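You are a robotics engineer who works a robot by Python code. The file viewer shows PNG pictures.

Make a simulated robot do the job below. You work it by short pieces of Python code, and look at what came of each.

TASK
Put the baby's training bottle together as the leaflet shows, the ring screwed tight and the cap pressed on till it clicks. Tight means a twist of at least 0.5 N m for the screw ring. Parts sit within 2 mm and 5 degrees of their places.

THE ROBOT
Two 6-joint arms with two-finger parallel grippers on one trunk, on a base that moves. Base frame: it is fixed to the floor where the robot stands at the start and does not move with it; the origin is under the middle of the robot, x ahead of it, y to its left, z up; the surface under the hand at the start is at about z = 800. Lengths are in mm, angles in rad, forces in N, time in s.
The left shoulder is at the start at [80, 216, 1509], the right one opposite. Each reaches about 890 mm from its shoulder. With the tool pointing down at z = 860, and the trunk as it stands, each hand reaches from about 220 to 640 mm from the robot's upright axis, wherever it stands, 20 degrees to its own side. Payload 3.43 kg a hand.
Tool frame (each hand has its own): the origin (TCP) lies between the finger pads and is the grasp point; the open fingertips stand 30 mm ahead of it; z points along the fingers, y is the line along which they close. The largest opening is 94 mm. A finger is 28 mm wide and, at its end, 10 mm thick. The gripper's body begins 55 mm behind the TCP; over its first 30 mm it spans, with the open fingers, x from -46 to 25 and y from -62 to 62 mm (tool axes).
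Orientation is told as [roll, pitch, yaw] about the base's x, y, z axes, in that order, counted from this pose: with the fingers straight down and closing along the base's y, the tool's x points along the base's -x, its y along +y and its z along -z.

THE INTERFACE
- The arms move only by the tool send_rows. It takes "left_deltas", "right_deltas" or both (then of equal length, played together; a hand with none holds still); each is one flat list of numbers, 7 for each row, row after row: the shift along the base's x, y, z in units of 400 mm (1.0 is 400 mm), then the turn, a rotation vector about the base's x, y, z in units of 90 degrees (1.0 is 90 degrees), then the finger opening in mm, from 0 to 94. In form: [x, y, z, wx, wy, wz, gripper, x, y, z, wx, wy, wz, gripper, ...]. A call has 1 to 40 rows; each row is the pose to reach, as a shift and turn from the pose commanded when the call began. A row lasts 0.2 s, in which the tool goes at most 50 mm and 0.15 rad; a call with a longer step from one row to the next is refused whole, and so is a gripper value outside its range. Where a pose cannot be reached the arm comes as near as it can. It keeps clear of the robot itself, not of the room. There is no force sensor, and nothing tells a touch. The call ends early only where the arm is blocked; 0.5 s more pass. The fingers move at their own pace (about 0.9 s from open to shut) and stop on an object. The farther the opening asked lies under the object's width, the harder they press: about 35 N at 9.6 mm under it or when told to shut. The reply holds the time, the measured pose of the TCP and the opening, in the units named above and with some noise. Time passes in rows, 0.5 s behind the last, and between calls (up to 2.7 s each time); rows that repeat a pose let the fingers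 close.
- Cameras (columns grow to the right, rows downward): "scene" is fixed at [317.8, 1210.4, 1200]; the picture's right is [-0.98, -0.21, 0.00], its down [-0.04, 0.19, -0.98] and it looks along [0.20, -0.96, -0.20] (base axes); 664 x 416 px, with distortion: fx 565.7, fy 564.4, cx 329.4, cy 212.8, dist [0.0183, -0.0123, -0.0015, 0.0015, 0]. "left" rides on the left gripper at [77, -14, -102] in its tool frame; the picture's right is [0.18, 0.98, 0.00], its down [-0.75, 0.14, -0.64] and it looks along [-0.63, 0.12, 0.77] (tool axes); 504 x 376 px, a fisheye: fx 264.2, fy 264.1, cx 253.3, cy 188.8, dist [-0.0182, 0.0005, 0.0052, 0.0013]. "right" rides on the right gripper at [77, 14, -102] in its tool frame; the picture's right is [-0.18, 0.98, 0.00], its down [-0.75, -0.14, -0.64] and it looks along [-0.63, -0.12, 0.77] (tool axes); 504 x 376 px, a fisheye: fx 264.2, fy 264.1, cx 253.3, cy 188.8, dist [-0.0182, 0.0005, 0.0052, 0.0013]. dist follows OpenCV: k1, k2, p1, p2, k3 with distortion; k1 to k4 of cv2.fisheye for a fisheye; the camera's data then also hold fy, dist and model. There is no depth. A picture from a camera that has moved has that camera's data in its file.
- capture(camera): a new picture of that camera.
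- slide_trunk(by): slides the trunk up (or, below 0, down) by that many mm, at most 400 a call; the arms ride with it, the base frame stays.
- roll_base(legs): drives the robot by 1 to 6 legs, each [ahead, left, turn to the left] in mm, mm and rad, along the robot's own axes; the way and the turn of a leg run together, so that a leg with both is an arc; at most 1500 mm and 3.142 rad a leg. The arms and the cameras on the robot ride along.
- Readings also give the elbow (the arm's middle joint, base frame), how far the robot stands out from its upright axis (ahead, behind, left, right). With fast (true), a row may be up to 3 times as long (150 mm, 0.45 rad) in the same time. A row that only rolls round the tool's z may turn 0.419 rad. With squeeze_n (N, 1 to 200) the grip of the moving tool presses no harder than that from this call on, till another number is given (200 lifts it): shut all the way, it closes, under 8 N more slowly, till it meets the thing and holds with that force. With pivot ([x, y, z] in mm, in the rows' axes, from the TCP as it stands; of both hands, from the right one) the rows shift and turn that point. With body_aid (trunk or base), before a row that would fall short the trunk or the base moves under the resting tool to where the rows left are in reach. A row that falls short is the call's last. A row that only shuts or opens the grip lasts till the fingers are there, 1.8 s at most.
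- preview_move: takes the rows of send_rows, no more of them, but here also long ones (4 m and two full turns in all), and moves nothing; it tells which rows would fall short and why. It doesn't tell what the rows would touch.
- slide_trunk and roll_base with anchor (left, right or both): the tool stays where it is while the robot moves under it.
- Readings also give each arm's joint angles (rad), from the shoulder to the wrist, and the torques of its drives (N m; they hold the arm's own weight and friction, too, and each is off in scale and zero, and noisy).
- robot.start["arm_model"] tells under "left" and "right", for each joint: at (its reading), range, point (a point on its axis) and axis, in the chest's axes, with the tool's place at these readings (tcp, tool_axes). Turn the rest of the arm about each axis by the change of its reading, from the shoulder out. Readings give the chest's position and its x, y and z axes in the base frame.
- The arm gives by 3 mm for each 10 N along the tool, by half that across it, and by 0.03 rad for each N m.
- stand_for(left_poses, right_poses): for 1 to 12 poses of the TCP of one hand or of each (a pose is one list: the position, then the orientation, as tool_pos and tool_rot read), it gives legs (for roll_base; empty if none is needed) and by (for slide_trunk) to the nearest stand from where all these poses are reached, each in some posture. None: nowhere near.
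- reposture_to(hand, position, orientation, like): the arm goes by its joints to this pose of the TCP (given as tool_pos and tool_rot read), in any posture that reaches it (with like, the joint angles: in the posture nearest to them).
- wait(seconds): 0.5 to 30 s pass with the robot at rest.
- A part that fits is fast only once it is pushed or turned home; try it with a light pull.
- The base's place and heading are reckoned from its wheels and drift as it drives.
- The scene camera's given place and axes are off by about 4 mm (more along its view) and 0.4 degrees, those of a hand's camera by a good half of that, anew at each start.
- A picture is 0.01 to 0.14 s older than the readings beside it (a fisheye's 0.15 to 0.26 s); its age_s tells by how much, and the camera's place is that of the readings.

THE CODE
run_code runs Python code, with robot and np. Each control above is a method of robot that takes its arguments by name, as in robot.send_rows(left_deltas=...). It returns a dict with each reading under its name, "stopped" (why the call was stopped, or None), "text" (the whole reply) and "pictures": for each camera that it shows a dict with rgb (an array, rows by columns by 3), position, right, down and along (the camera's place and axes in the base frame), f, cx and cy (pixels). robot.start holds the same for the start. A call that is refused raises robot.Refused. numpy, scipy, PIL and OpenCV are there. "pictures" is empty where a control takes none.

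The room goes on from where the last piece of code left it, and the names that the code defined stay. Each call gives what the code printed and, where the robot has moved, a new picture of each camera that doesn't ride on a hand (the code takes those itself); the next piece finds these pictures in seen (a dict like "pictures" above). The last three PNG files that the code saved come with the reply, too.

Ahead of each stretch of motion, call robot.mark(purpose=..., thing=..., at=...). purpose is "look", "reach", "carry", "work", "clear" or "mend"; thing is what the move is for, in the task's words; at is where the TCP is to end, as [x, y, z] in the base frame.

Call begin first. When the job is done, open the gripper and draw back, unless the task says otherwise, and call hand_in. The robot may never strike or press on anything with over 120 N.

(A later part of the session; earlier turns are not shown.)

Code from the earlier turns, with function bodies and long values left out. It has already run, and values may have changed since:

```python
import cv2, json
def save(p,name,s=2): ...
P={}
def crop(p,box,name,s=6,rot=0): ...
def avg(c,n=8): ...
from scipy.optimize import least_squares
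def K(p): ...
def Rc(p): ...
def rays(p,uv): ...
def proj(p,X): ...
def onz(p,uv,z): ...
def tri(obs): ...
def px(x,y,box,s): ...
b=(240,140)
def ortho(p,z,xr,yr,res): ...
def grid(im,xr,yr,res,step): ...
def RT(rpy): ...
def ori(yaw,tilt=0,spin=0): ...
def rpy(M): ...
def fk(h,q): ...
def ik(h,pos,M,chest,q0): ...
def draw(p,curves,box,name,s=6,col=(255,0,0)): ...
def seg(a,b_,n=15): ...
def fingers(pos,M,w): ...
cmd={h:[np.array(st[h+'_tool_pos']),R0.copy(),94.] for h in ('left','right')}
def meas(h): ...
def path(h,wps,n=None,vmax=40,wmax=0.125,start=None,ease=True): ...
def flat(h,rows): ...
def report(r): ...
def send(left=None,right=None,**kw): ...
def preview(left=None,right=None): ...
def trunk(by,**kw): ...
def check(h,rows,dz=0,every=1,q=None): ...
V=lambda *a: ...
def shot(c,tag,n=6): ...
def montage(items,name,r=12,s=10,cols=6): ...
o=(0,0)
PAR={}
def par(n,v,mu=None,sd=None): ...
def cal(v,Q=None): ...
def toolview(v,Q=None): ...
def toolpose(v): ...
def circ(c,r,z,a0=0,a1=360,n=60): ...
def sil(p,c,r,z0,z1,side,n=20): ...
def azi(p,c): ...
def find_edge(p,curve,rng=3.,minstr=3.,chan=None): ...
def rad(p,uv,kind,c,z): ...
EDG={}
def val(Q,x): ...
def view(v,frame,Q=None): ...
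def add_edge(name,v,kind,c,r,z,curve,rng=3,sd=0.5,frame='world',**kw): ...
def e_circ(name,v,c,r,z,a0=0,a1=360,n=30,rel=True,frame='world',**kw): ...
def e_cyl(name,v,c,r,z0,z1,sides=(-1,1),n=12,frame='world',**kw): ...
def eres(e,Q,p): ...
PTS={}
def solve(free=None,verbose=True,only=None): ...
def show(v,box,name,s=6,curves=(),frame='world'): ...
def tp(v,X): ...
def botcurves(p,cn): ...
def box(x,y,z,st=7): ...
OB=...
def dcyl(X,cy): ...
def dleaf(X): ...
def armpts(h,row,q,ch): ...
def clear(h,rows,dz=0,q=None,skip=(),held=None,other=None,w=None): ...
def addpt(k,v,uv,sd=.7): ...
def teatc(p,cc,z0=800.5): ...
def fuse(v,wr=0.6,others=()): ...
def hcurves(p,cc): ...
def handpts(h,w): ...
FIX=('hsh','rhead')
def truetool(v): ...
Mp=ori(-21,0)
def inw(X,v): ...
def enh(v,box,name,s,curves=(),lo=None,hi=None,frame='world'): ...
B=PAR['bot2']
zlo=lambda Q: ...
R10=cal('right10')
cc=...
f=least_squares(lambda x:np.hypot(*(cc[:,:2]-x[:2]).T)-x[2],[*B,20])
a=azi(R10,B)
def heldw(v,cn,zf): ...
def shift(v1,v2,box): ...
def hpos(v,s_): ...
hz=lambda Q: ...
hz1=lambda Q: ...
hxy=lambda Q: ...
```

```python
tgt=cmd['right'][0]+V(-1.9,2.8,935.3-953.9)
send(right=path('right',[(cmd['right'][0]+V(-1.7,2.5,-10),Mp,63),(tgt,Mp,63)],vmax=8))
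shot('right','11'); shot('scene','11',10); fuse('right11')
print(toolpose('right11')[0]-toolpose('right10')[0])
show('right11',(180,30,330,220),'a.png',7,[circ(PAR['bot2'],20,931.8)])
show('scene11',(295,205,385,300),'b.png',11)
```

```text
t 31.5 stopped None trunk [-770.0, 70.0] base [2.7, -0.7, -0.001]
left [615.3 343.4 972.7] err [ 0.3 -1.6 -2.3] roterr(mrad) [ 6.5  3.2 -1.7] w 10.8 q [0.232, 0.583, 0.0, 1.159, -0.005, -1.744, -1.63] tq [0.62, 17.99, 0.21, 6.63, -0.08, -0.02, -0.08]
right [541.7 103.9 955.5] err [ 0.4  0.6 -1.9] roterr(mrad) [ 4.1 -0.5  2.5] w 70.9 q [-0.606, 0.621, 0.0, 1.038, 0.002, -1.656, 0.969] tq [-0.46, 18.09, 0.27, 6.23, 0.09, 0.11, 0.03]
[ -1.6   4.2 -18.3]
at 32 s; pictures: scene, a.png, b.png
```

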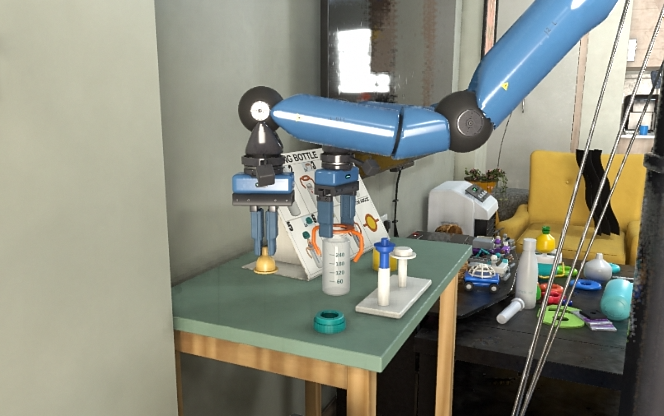

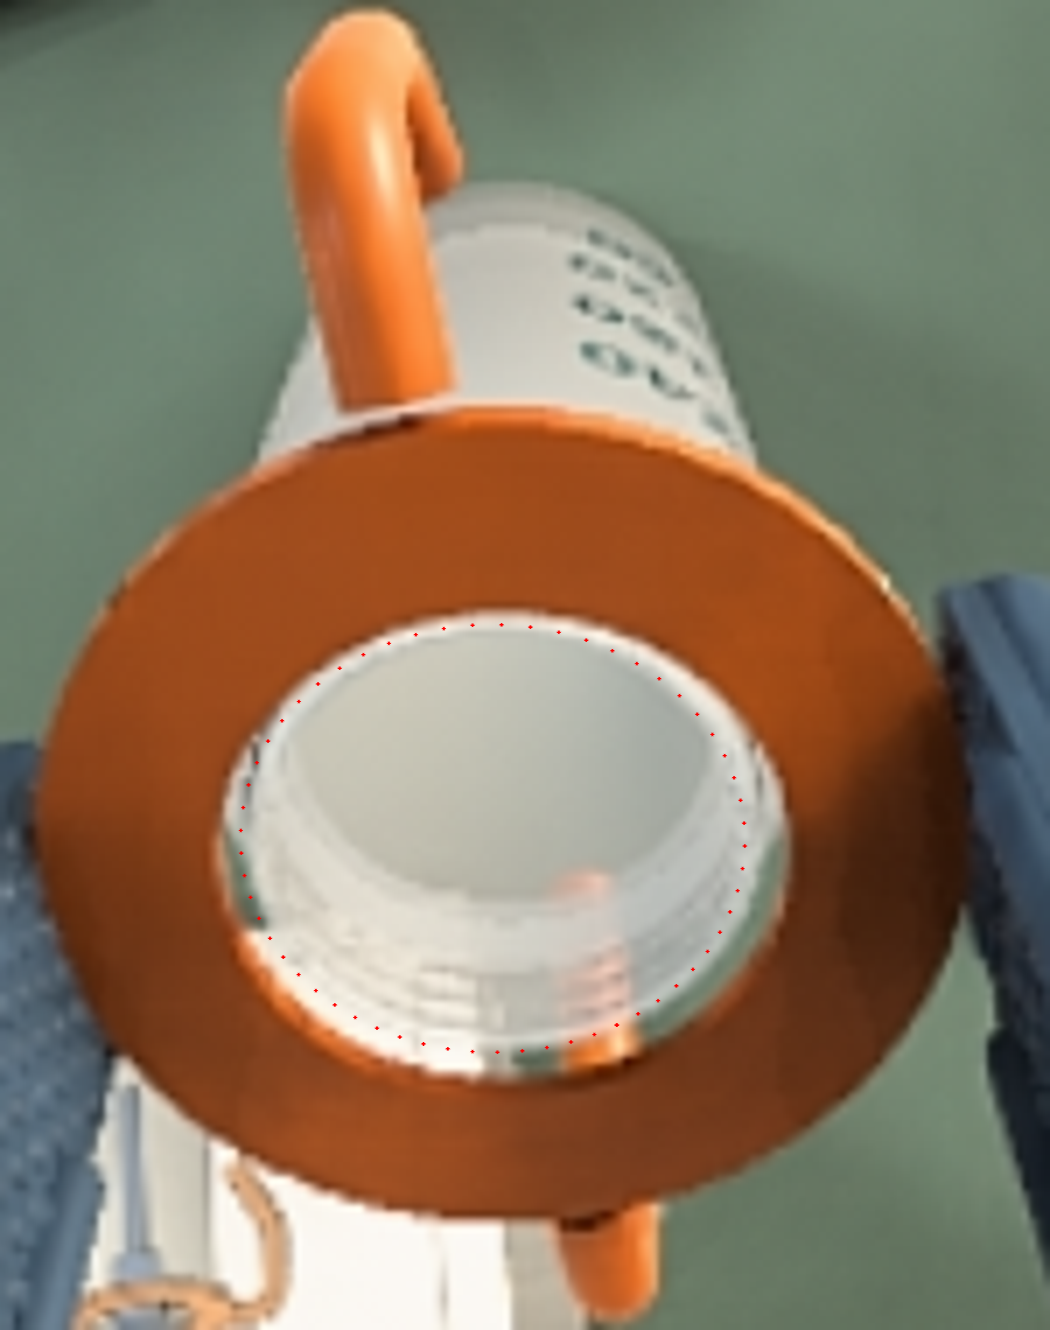

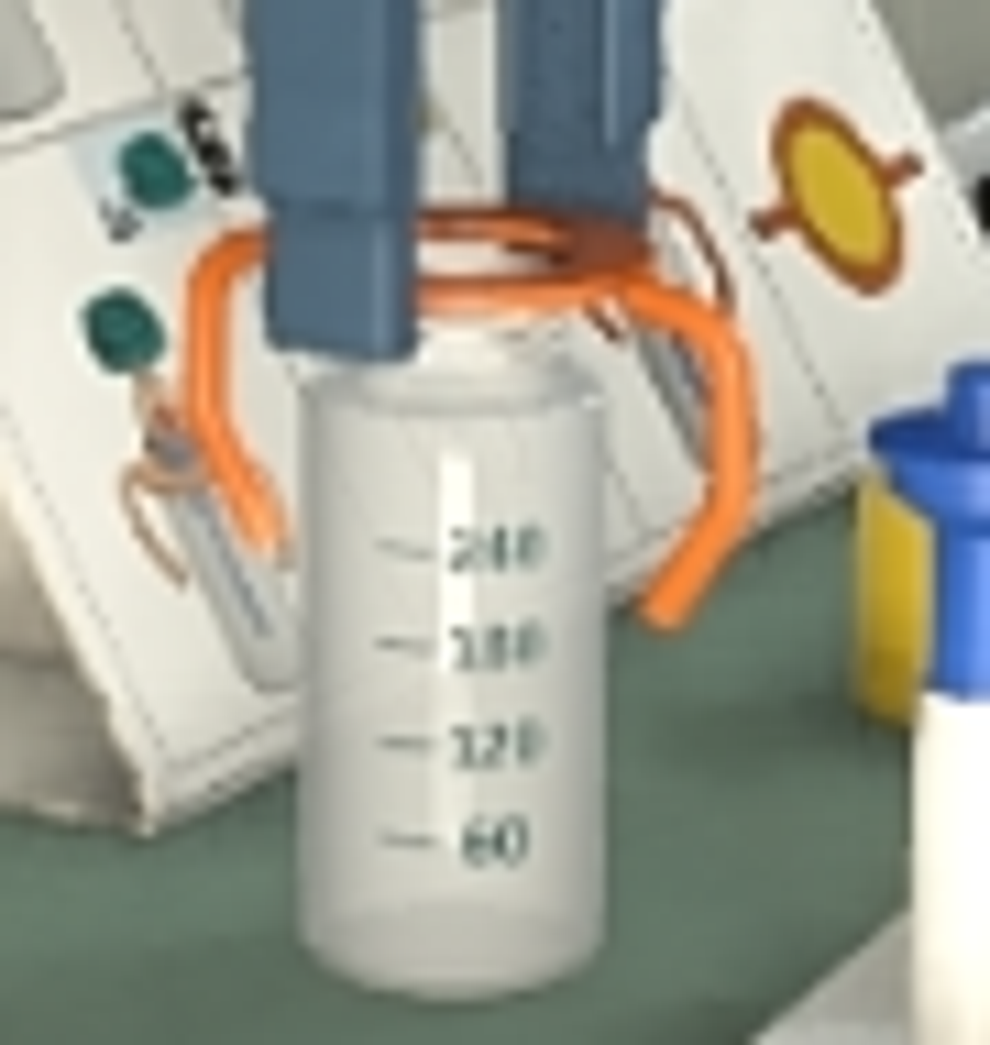

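```python
# wall corner as a plumb line for the scene camera
S=cal('scene1'); w0=onz(S,[(172,300)],800)[0]; w0=S['position']+(w0-S['position'])*0.97
par('wall',[w0[0]]); wy=w0[1]
add_edge('wall','scene1','cyl',lambda Q:V(Q['wall'][0]+50,wy),50.,0,seg([w0[0],wy,1330],[w0[0],wy,640],60),rng=6,sd=.25)
e=EDG['wall']; e['c']=lambda Q:V(Q['wall'][0]+50,wy+0); print(len(e['uv']))
R11=cal('right11'); cc=onz(R11,[px(x,y,(180,30),7) for x,y in ((250,880),(268,925),(520,1050),(660,1005),(720,935),(752,850))],931.8)
f=least_squares(lambda x:np.hypot(*(cc[:,:2]-x[:2]).T)-x[2],[*B,20]); print('rim',f.x,f.fun); a=azi(R11,B)
add_edge('b2rim11a','right11','circ','bot2','rrim','hb',circ(f.x[:2],f.x[2],931.8,a+180,a+260,16),rng=1.5,minstr=6)
add_edge('b2rim11b','right11','circ','bot2','rrim','hb',circ(f.x[:2],f.x[2],931.8,a+92,a+116,6),rng=1.5,minstr=6)
e_cyl('b2r11','right11','bot2','rb',840,875,rng=2.5,n=8)
for s_ in (-1,1): e_cyl('hs11_%d'%s_,'scene11',hpos('right11',s_),'hr',903,919,n=5,rng=1.5,chan=(1,0,-1))
e_cyl('b2s11','scene11','bot2','rb',810,865,rng=2,n=10)
solve(free=[n for n in PAR if n not in FIX],verbose=False)
print({k:PAR[k].round(1).tolist() for k in ('c_scene','c_right','v_right10','v_right11','rrim','hb','bot2','hT','hTz','rhi')})
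for k in EDG:
    if '11' in k or '10' in k or k in('wall','b2rimR'): e=EDG[k]; r_=eres(e,PAR,view(e['v'],e['frame'])); print(k,len(r_),'%.2f %.2f'%(np.median(r_),r_.std()))
print('ring world',heldw('right11','hT',zlo)(PAR),'bottle',PAR['bot2'])
show('right11',(200,105,305,195),'a.png',12,[circ(PAR['bot2'],PAR['rrim'][0],PAR['hb'][0])])
show('scene11',(295,205,385,300),'b.png',11)
```

```text
60
rim [542.7 102.4  20.1] [ 0.  -0.  -0.1  0.2 -0.3  0.1]
{'c_scene': [-6.4, -1.4, -4.9, -4.7, -1.0, 1.5], 'c_right': [-3.2, 2.4, -2.7, 0.8, 0.1, 2.8], 'v_right10': [-0.4, 0.5, 0.3, 0.7, 1.3, -0.6], 'v_right11': [0.1, -0.5, -0.3, -0.3, 0.0, -0.0], 'rrim': [20.1], 'hb': [931.6], 'bot2': [542.9, 102.1], 'hT': [0.2, -0.4], 'hTz': [18.1], 'rhi': [22.0]}
b0scene11 12 -0.13 0.41
tn_s11 4 -0.46 0.11
b2rimR 27 -0.69 0.43
b2r10-1 14 -0.27 0.12
b2r101 9 -0.01 0.11
b2botr10 10 0.45 1.41
hs10_-1-1 5 -0.20 0.06
hs10_-11 5 0.53 0.11
hs10_1-1 5 -0.23 0.06
hs10_11 2 -0.19 0.52
hs10lo 4 0.88 0.00
hs10up 5 -0.09 0.16
wall 60 -0.01 0.23
b2rim11a 15 -0.03 0.37
b2rim11b 4 0.23 0.07
b2r11-1 8 0.03 0.53
b2r111 8 -0.35 0.44
hs11_-1-1 5 0.14 0.11
hs11_-11 5 -0.04 0.05
hs11_1-1 5 0.00 0.09
hs11_11 5 0.09 0.07
b2s11-1 9 0.34 0.39
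b2s111 10 -0.21 0.09
ring world [541.6 103.  934.5] bottle [542.9 102.1]
at 32 s; pictures: a.png, b.png
```

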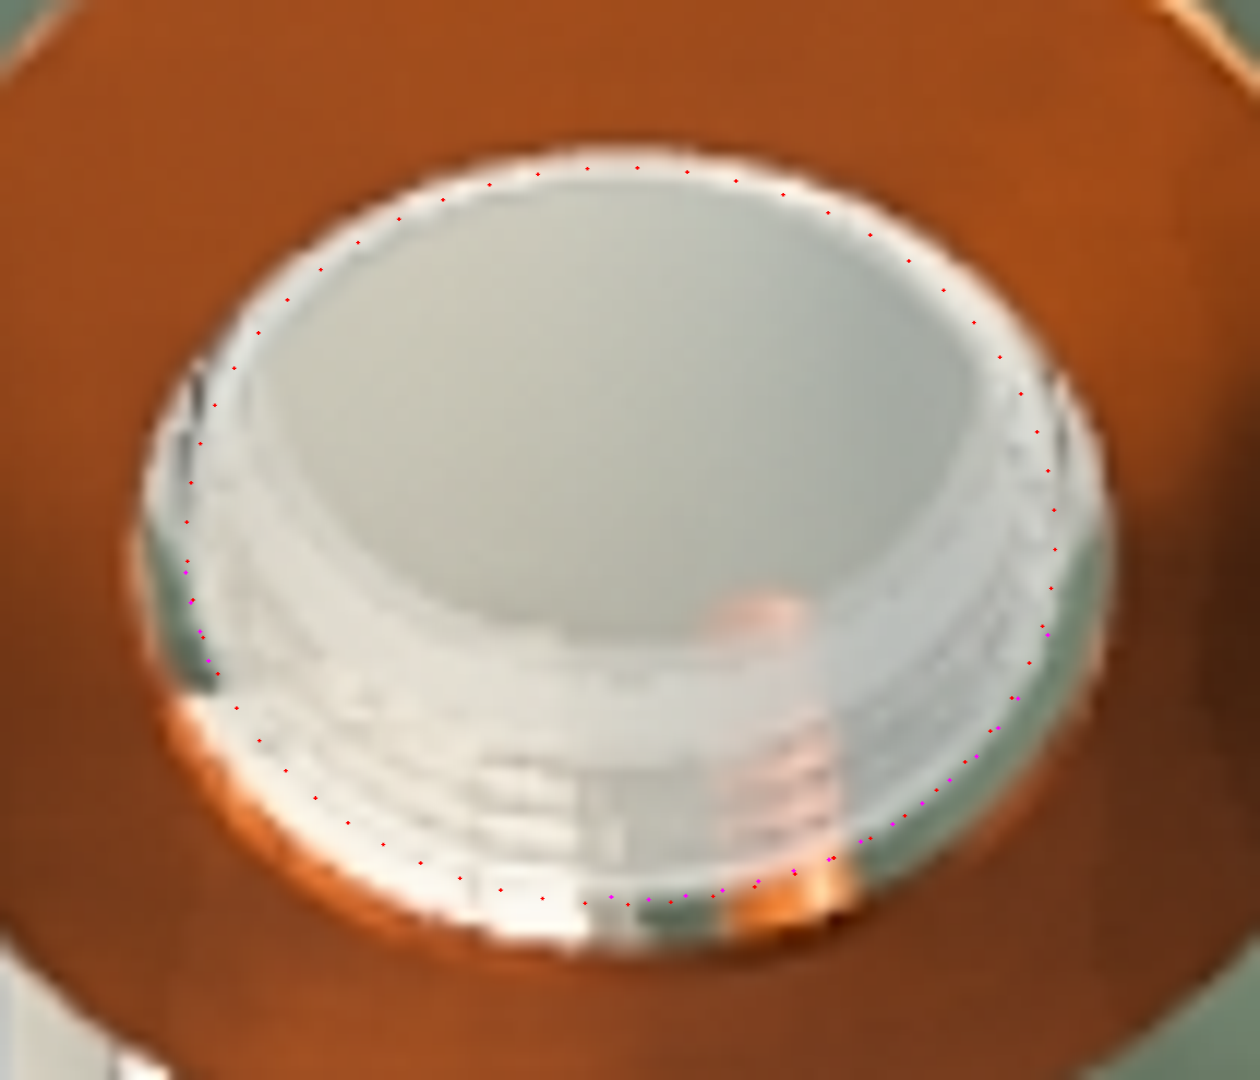

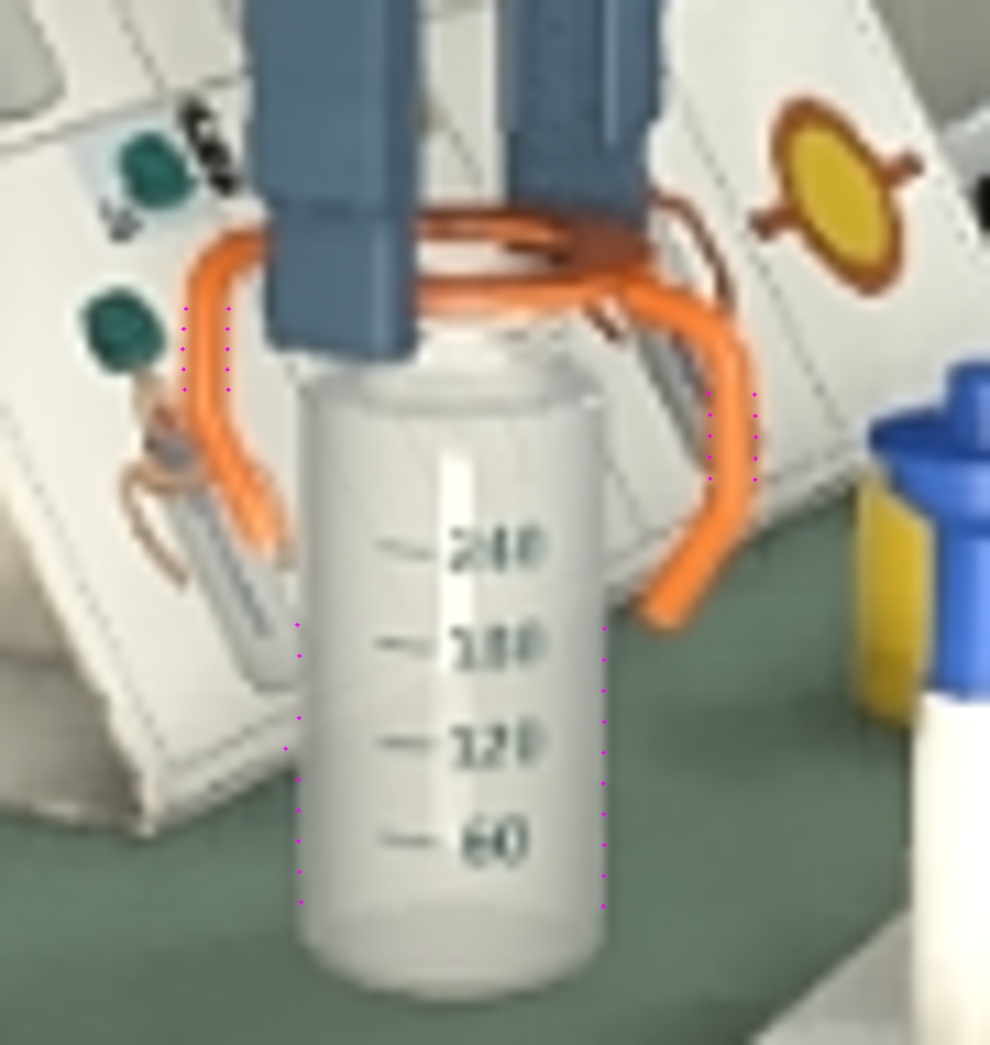

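```python
c0=cmd['right'][0]
rr=[[c0+V(1.1,-.8,-.5),Mp,63],[c0+V(1.1,-.8,-1.5),Mp,63],[c0+V(1.1,-.8,-3.5),Mp,63],[c0+V(1.1,-.8,-6),Mp,63],[c0+V(1.1,-.8,-8),Mp,63]]
send(right=rr)
shot('right','12'); shot('scene','12',10); fuse('right12')
print('bottle shift',shift('scene5','scene12',(318,266,354,298)))
show('right12',(180,30,330,220),'a.png',7,[circ(PAR['bot2'],20,931.8)])
show('scene12',(295,205,385,300),'b.png',11)
```

```text
t 32.8 stopped None trunk [-770.0, 70.0] base [2.7, -0.7, -0.001]
left [615.4 343.4 972.6] err [ 0.4 -1.6 -2.4] roterr(mrad) [ 6.5  3.2 -1.7] w 10.8 q [0.232, 0.583, 0.0, 1.159, -0.005, -1.744, -1.63] tq [0.47, 17.64, 0.21, 6.98, -0.08, 0.0, -0.05]
right [542.6 103.5 947.3] err [ 0.2  1.  -2.1] roterr(mrad) [2.2 0.2 2.5] w 70.9 q [-0.602, 0.623, 0.0, 1.011, 0.002, -1.632, 0.967] tq [-0.39, 18.18, 0.38, 6.45, 0.07, 0.12, 0.0]
bottle shift ([0.02, -0.06], 0.993)
at 33 s; pictures: scene, a.png, b.png
```

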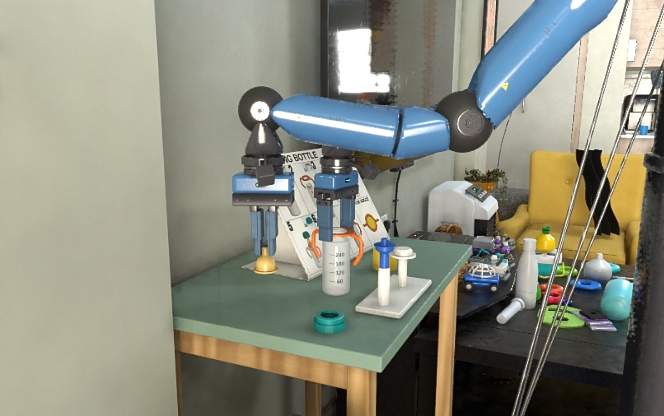

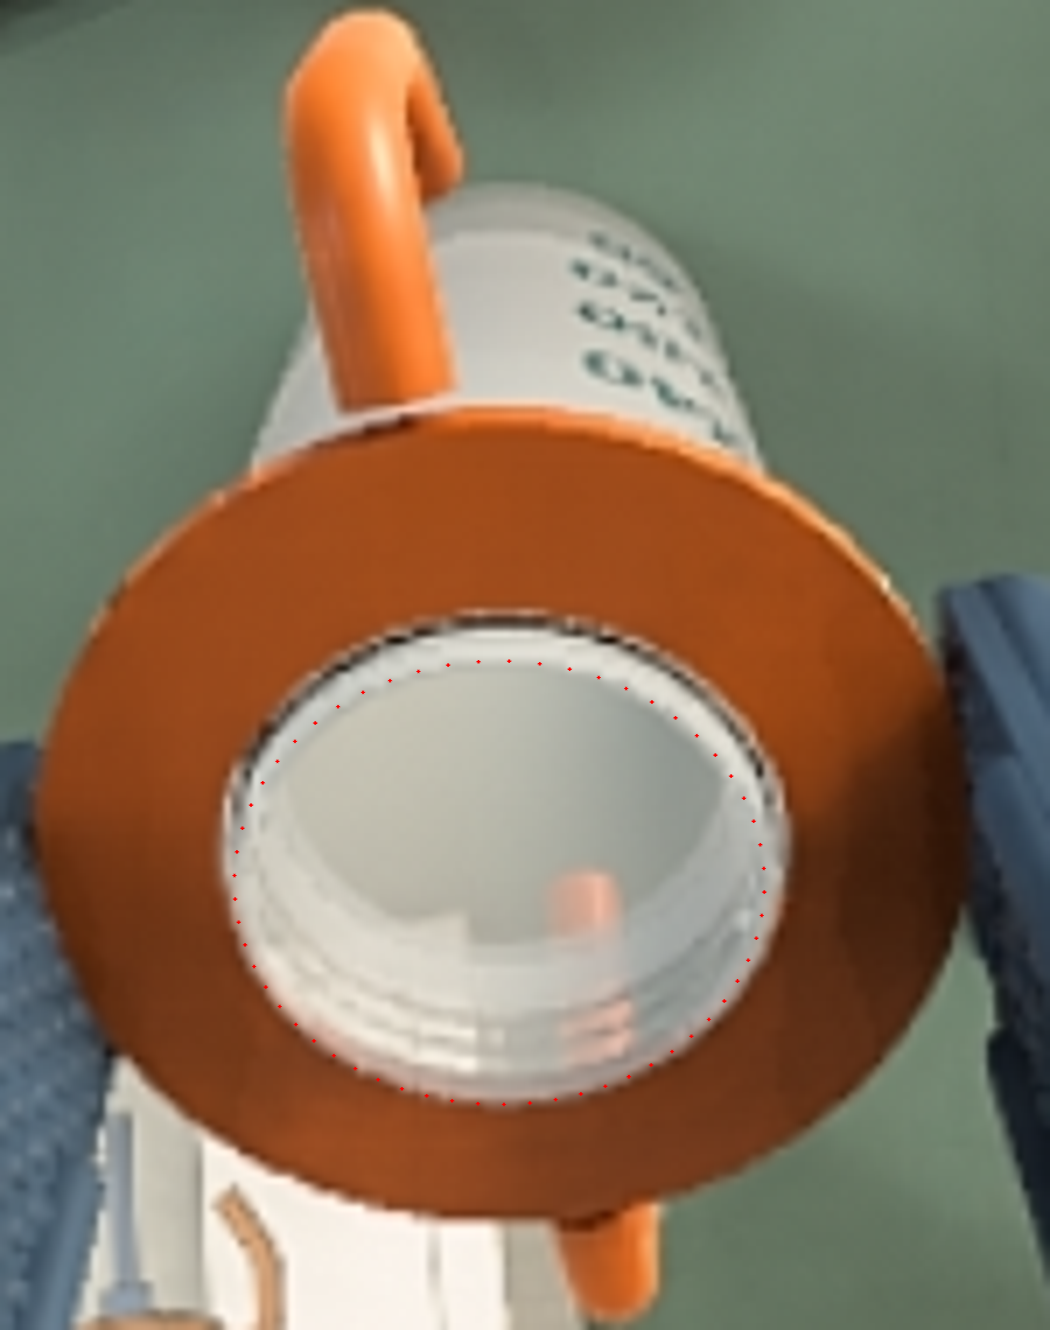

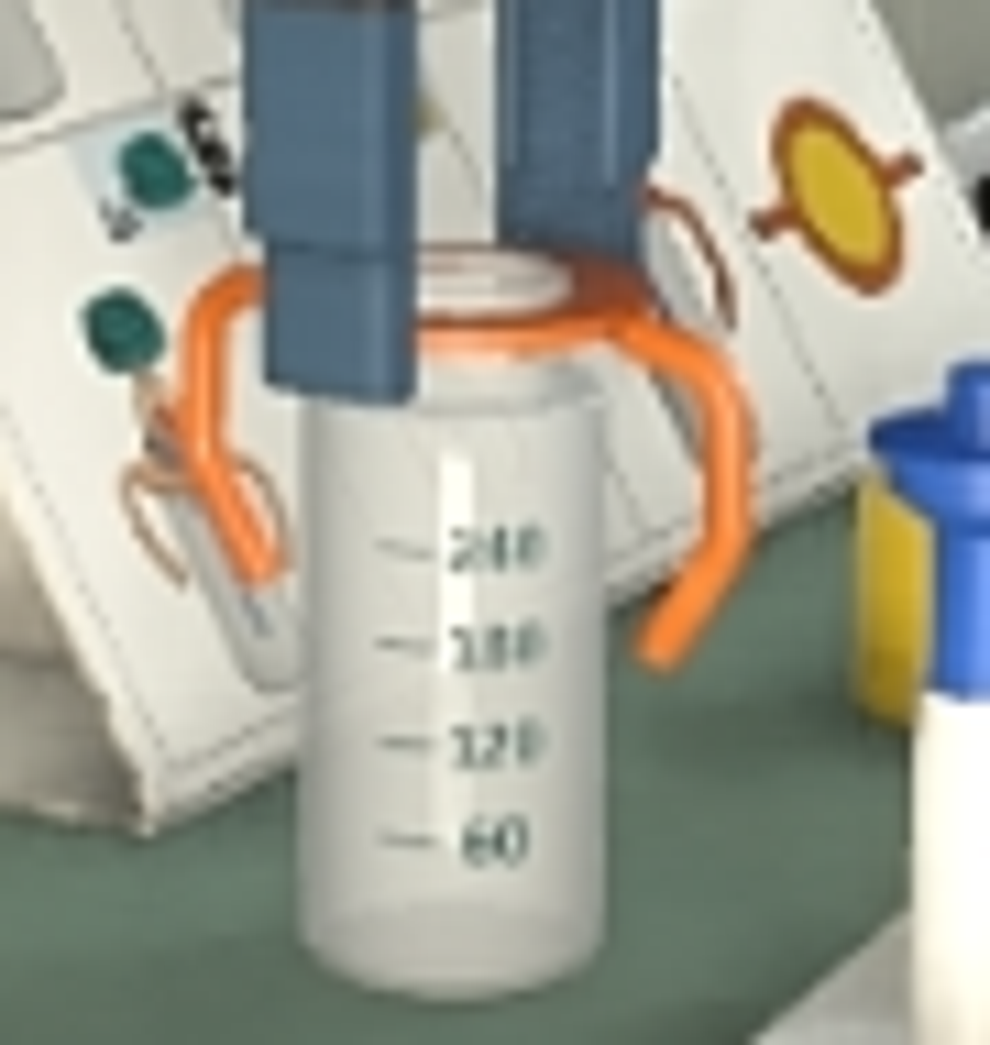

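```python
c0=cmd['right'][0]
send(right=path('right',[(c0+V(0,0,-15.5),Mp,63)],vmax=5))
shot('right','13'); shot('scene','13',10); fuse('right13')
print('bottle shift',shift('scene5','scene13',(322,270,350,298)))
t,M=toolpose('right13'); print(t)
show('right13',(180,30,330,220),'a.png',7,[circ(PAR['bot2'],20,931.8),circ(PAR['bot2'],21,912)])
show('scene13',(295,205,385,300),'b.png',11,[circ(PAR['bot2'],35.6,912)])
```

```text
t 33.9 stopped None trunk [-770.0, 70.0] base [2.7, -0.7, -0.001]
left [615.2 343.3 972.8] err [ 0.2 -1.7 -2.2] roterr(mrad) [ 6.5  3.2 -1.7] w 10.8 q [0.232, 0.583, 0.0, 1.159, -0.005, -1.744, -1.63] tq [-0.22, 17.52, 0.62, 7.44, -0.06, 0.08, -0.02]
right [542.5 102.2 932.4] err [ 0.1 -0.3 -1.5] roterr(mrad) [2.9 2.1 2.5] w 70.9 q [-0.602, 0.63, 0.0, 0.951, 0.002, -1.581, 0.967] tq [-0.46, 16.96, 0.24, 5.02, -0.03, 0.26, 0.06]
bottle shift ([-0.01, -0.01], 0.998)
[542.9 102.3 933.3]
at 34 s; pictures: scene, a.png, b.png
```

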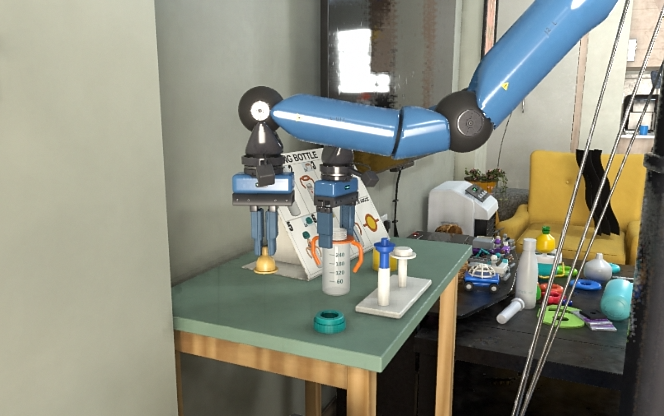

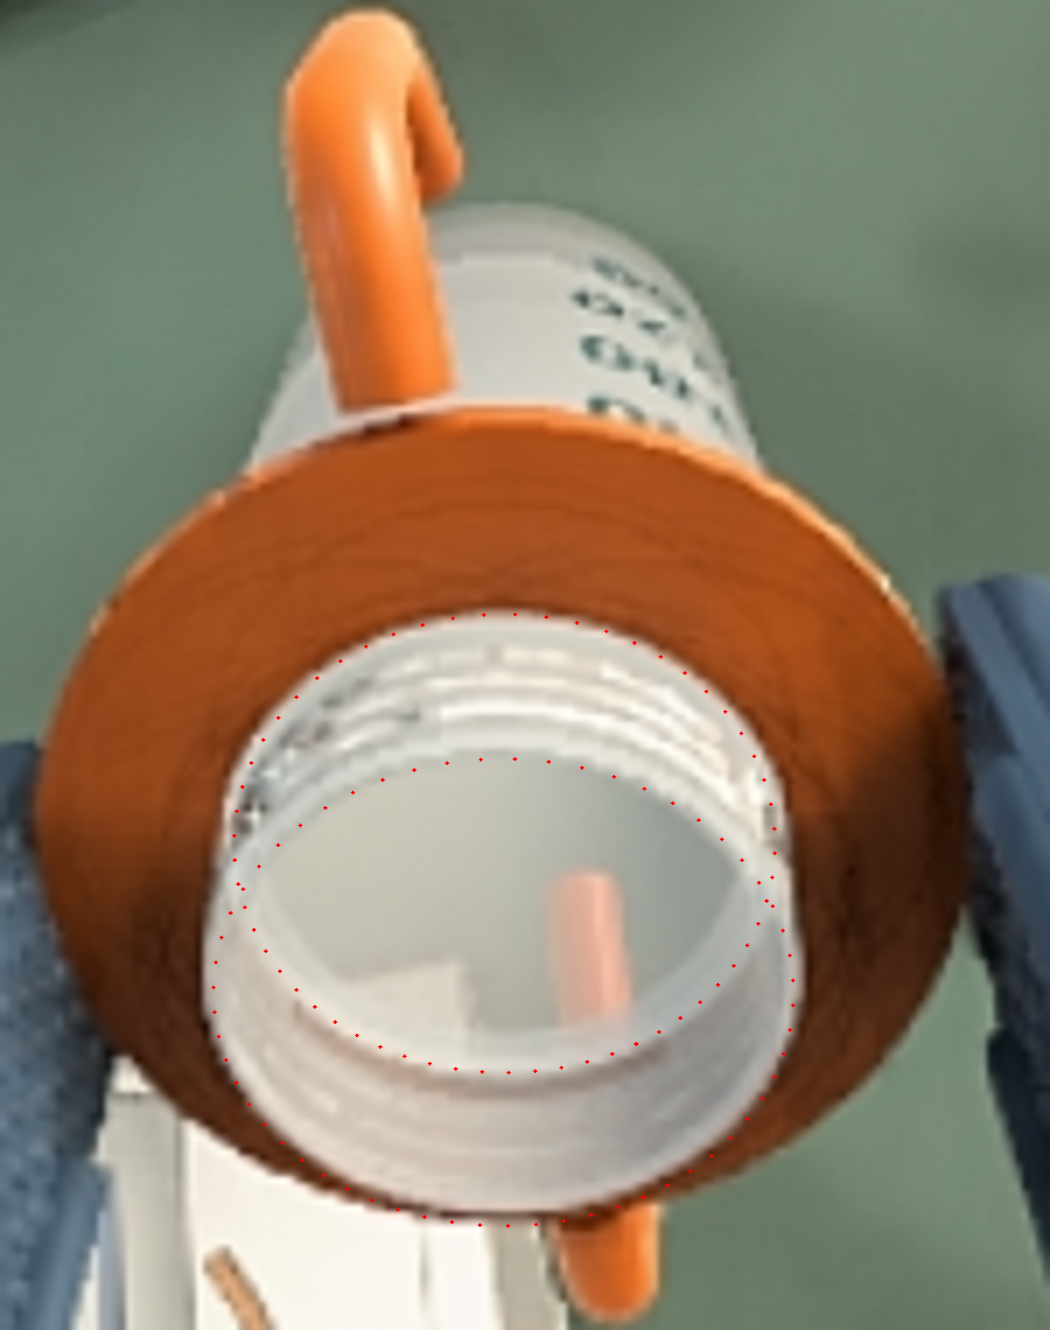

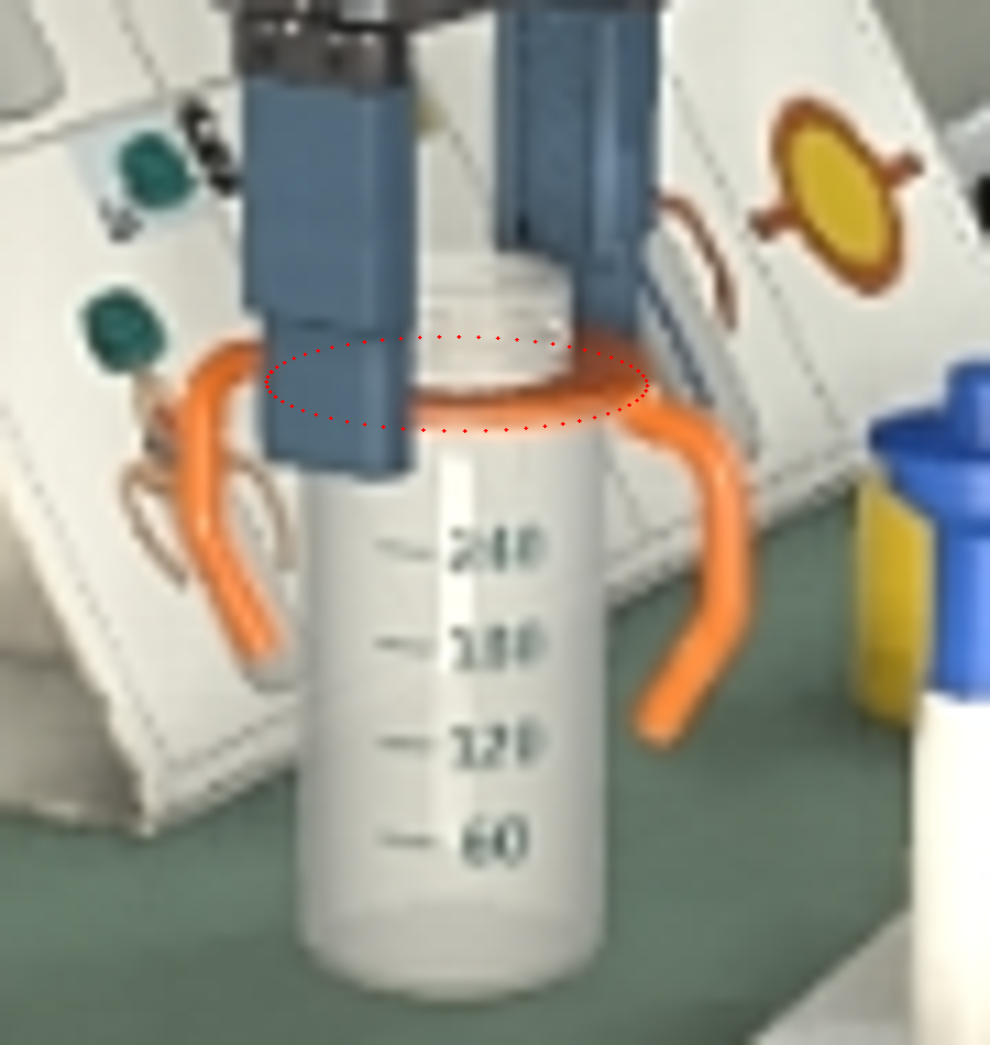

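```python
S=cal('scene1'); L8=cal('left8')
X,e=tri([(S,px(868,592,b,6)),(L8,px(86,446,o,2))]); print(X,e)
par('v0',X[:2]); par('rvf',[20.7]); par('zvf',[X[2]-14]); par('rvs',[7.]); par('zvs',[X[2]]); par('rvp',[11.7]); par('rvt',[8.5])
def ventc(p,cc,dz=0): 
    zf=PAR['zvf'][0]+dz; zs=PAR['zvs'][0]+dz
    return [circ(cc,PAR['rvf'][0],zf,n=40),circ(cc,PAR['rvs'][0],zs,n=20)]+[sil(p,cc,r_,z0+dz,z1+dz,s_,8) for s_ in (-1,1) for r_,z0,z1 in ((PAR['rvs'][0],zf-dz,zs-dz),(PAR['rvt'][0],880,905))]
for v,rg in (('scene1',2),('left8',3)): e_cyl('vp'+v,v,'v0','rvp',815,870,rng=rg,n=8)
show('left8',(20,135,110,250),'a.png',10,ventc(L8,PAR['v0']))
show('scene13',(365,230,425,315),'b.png',14,ventc(S,PAR['v0']))
```

```text
[435.1 188.  939.9] [array([-0.5,  0.9]), array([-1.1,  1.2])]
at 34 s; pictures: a.png, b.png
```

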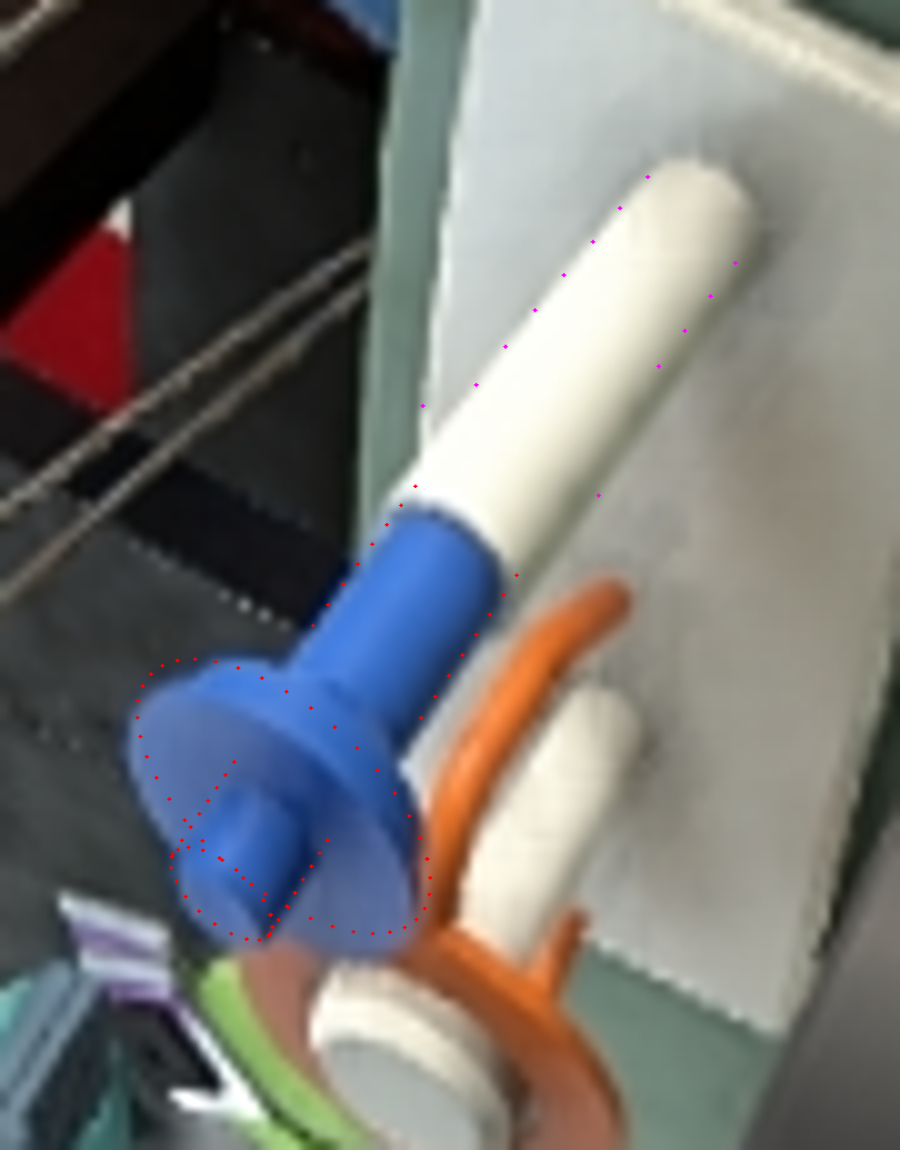

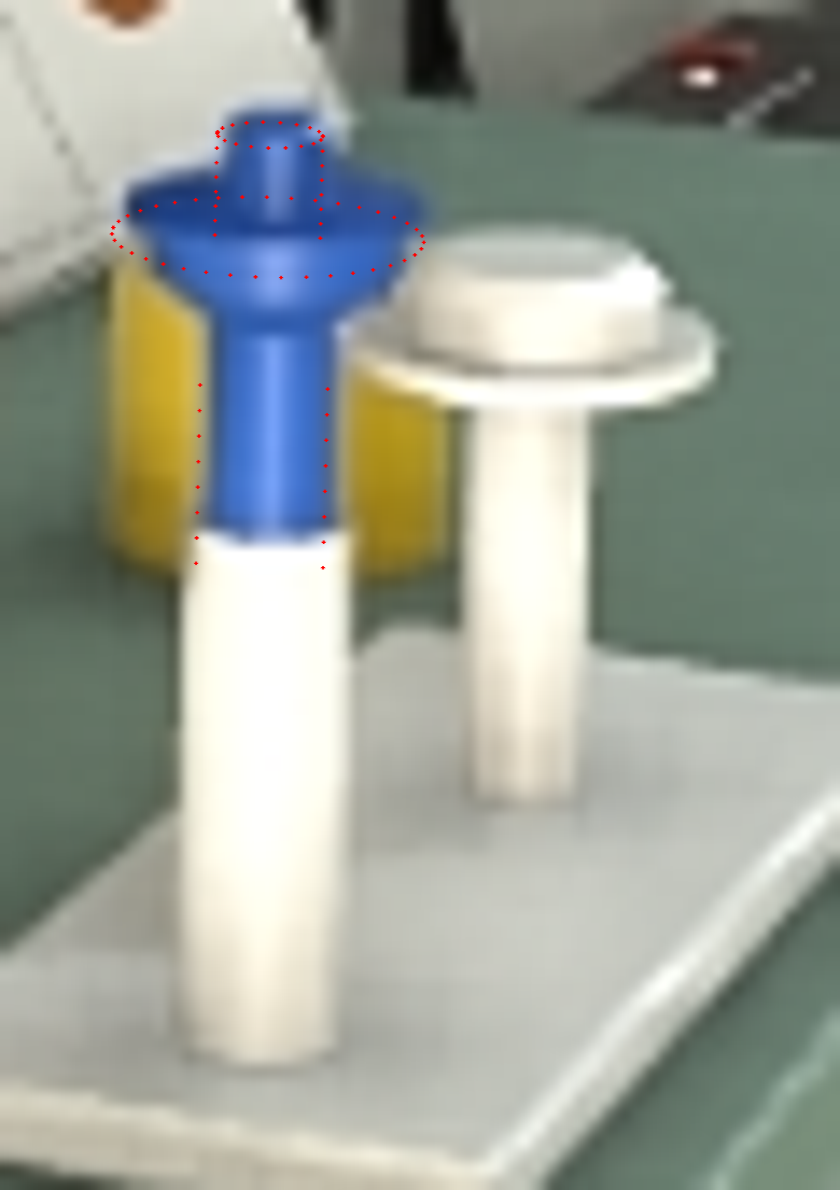

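```python
for k in ('vpleft81','vpleft8-1'): EDG.pop(k,None)
PAR['v0'][:]=[433.8,188]; PAR['zvf'][:]=930; PAR['zvs'][:]=941; PAR['rvf'][:]=20.3
e_cyl('vtl8','left8','v0','rvt',888,903,n=6,rng=2,chan=(-1,0,1)); e_cyl('vts','scene13','v0','rvt',888,908,n=6,rng=1.5,chan=(-1,0,1))
e_circ('vfl8','left8','v0','rvf','zvf',215,285,8,rng=2,chan=(-1,0,1)); e_circ('vfl8b','left8','v0','rvf','zvf',85,140,8,rng=2,chan=(-1,0,1))
e_circ('vfs','scene13','v0','rvf','zvf',215,275,6,rng=1.5,chan=(-1,0,1)); e_circ('vfs2','scene13','v0','rvf','zvf',85,145,6,rng=1.5,chan=(-1,0,1))
e_circ('vss','scene13','v0','rvs','zvs',120,240,5,rng=1.5,chan=(-1,0,1)); e_cyl('vss2','scene13','v0','rvs',936,939,n=3,rng=1.5,chan=(-1,0,1))
solve(free=['v0','rvf','zvf','rvs','zvs','rvp','rvt'],only=lambda k:k.startswith('v'))
V0=PAR['v0']; B=PAR['bot2']
OB['vent']=[(*V0,21,910,931),(*V0,7,931,942),(*V0,12,800,910)]
hd=np.array([np.cos(np.radians(-21)),np.sin(np.radians(-21))])
OB['bottle']=[(*B,30,800,912),(*B,22,912,932),(*B,36,912,916)]
OB['handles']=[(*(B+s_*r_*hd),5,z0,z1) for s_ in (-1,1) for r_,z0,z1 in ((58,868,908),(50,856,912),(44,848,860),(43,905,915))]
Mv=ori(15,0); c0=cmd['right'][0]
op=[[c0,Mp,86]]
rr=path('right',[(c0+V(0,0,32),Mp,86),(V(505,128,992),ori(-6,0),60),(V(V0[0],V0[1],990),Mv,36)],start=op[0],vmax=32)
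clear('right',rr); preview(right=op+rr)
clear('right',[[V(*V0,z),Mv,14] for z in (962,1000,1050,1080)]+[[V(*B,z),Mv,14] for z in (1080,1020,965)],skip=('vent',))
```

```text
v0 [434.2 185.9] +- [0.2 0.3]
rvf [20.] +- [0.3]
zvf [929.1] +- [0.4]
rvs [6.6] +- [0.4]
zvs [940.7] +- [0.6]
rvp [10.6] +- [0.3]
rvt [8.7] +- [0.2]
right 11 rows {'bottle': (6.8, 0), 'vent': (18.9, 8), 'handles': (46.4, 0), 'ik': (-0.0, 10), 'other': (26.7, 10)} q4min 58 q6min -105 q7 34..56
12 rows: every row is in reach
right 7 rows {'bottle': (3.0, 6), 'handles': (26.5, 6), 'ik': (-18.7, 3), 'other': (11.7, 3)} q4min 62 q6min -115 q7 19..34
at 34 s; pictures: scene
```

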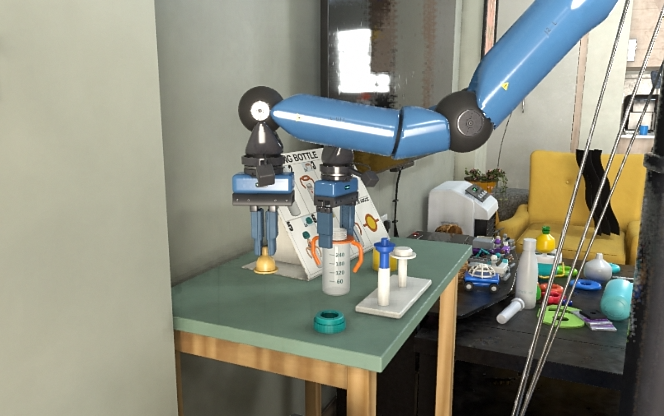

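```python
rr=path('right',[(c0+V(0,0,32),Mp,86),(V(505,128,990),ori(-6,0),60),(V(V0[0],V0[1],986),Mv,34)],start=op[0],vmax=32)
rl=[cmd['left']]+path('left',[(V(610,385,975),ori(-80,0),6)],n=7)
clear('right',op+rr,other=rl)
robot.mark(purpose='reach',thing='vent',at=[float(V0[0]),float(V0[1]),961])
send(right=op); send(left=rl[1:],right=rr)
shot('right','14'); shot('scene','14',10); fuse('right14'); shot('left','14'); fuse('left14')
print('bottle shift',shift('scene5','scene14',(322,270,350,298)))
show('right14',(0,0,504,376),'a.png',3,ventc(cal('right14'),V0)+[circ(B,35.6,916),circ(B,20,931.7)])
show('scene14',(295,195,435,315),'b.png',9,[circ(B,35.6,912)])
```

```text
right 12 rows {'bottle': (6.8, 0), 'vent': (15.8, 9), 'handles': (44.9, 7), 'ik': (-0.0, 11), 'other': (48.4, 11)} q4min 56 q6min -105 q7 34..56
t 34.7 stopped None trunk [-770.0, 70.0] base [2.7, -0.7, -0.001]
left [615.5 343.5 972.4] err [ 0.5 -1.5 -2.6] roterr(mrad) [ 6.5  3.2 -1.7] w 10.8 q [0.232, 0.583, 0.0, 1.159, -0.005, -1.744, -1.63] tq [0.08, 17.93, -0.17, 7.0, -0.04, 0.02, -0.09]
right [543.1 103.7 931.8] err [ 0.7  1.2 -2.1] roterr(mrad) [2.9 2.1 2.5] w 86.0 q [-0.602, 0.632, 0.0, 0.946, 0.002, -1.576, 0.967] tq [-0.23, 18.05, 0.35, 6.43, 0.08, 0.07, 0.0]
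t 37.2 stopped None trunk [-770.0, 70.0] base [2.7, -0.7, -0.001]
left [610.1 382.7 973.6] err [ 0.1 -2.3 -1.4] roterr(mrad) [ 6.5  3.2 -1.7] w 10.8 q [0.304, 0.602, 0.0, 1.126, -0.005, -1.73, -1.702] tq [0.58, 17.9, 0.38, 6.67, 0.0, -0.06, -0.09]
right [435.4 185.6 985.2] err [ 1.2 -0.3 -0.8] roterr(mrad) [0.  0.  3.2] w 34.8 q [-0.848, 0.539, 0.0, 1.269, -0.002, -1.81, 0.583] tq [-0.24, 17.71, 0.15, 6.09, 0.03, 0.03, -0.01]
bottle shift ([0.0, -0.03], 0.998)
at 37 s; pictures: scene, a.png, b.png
```

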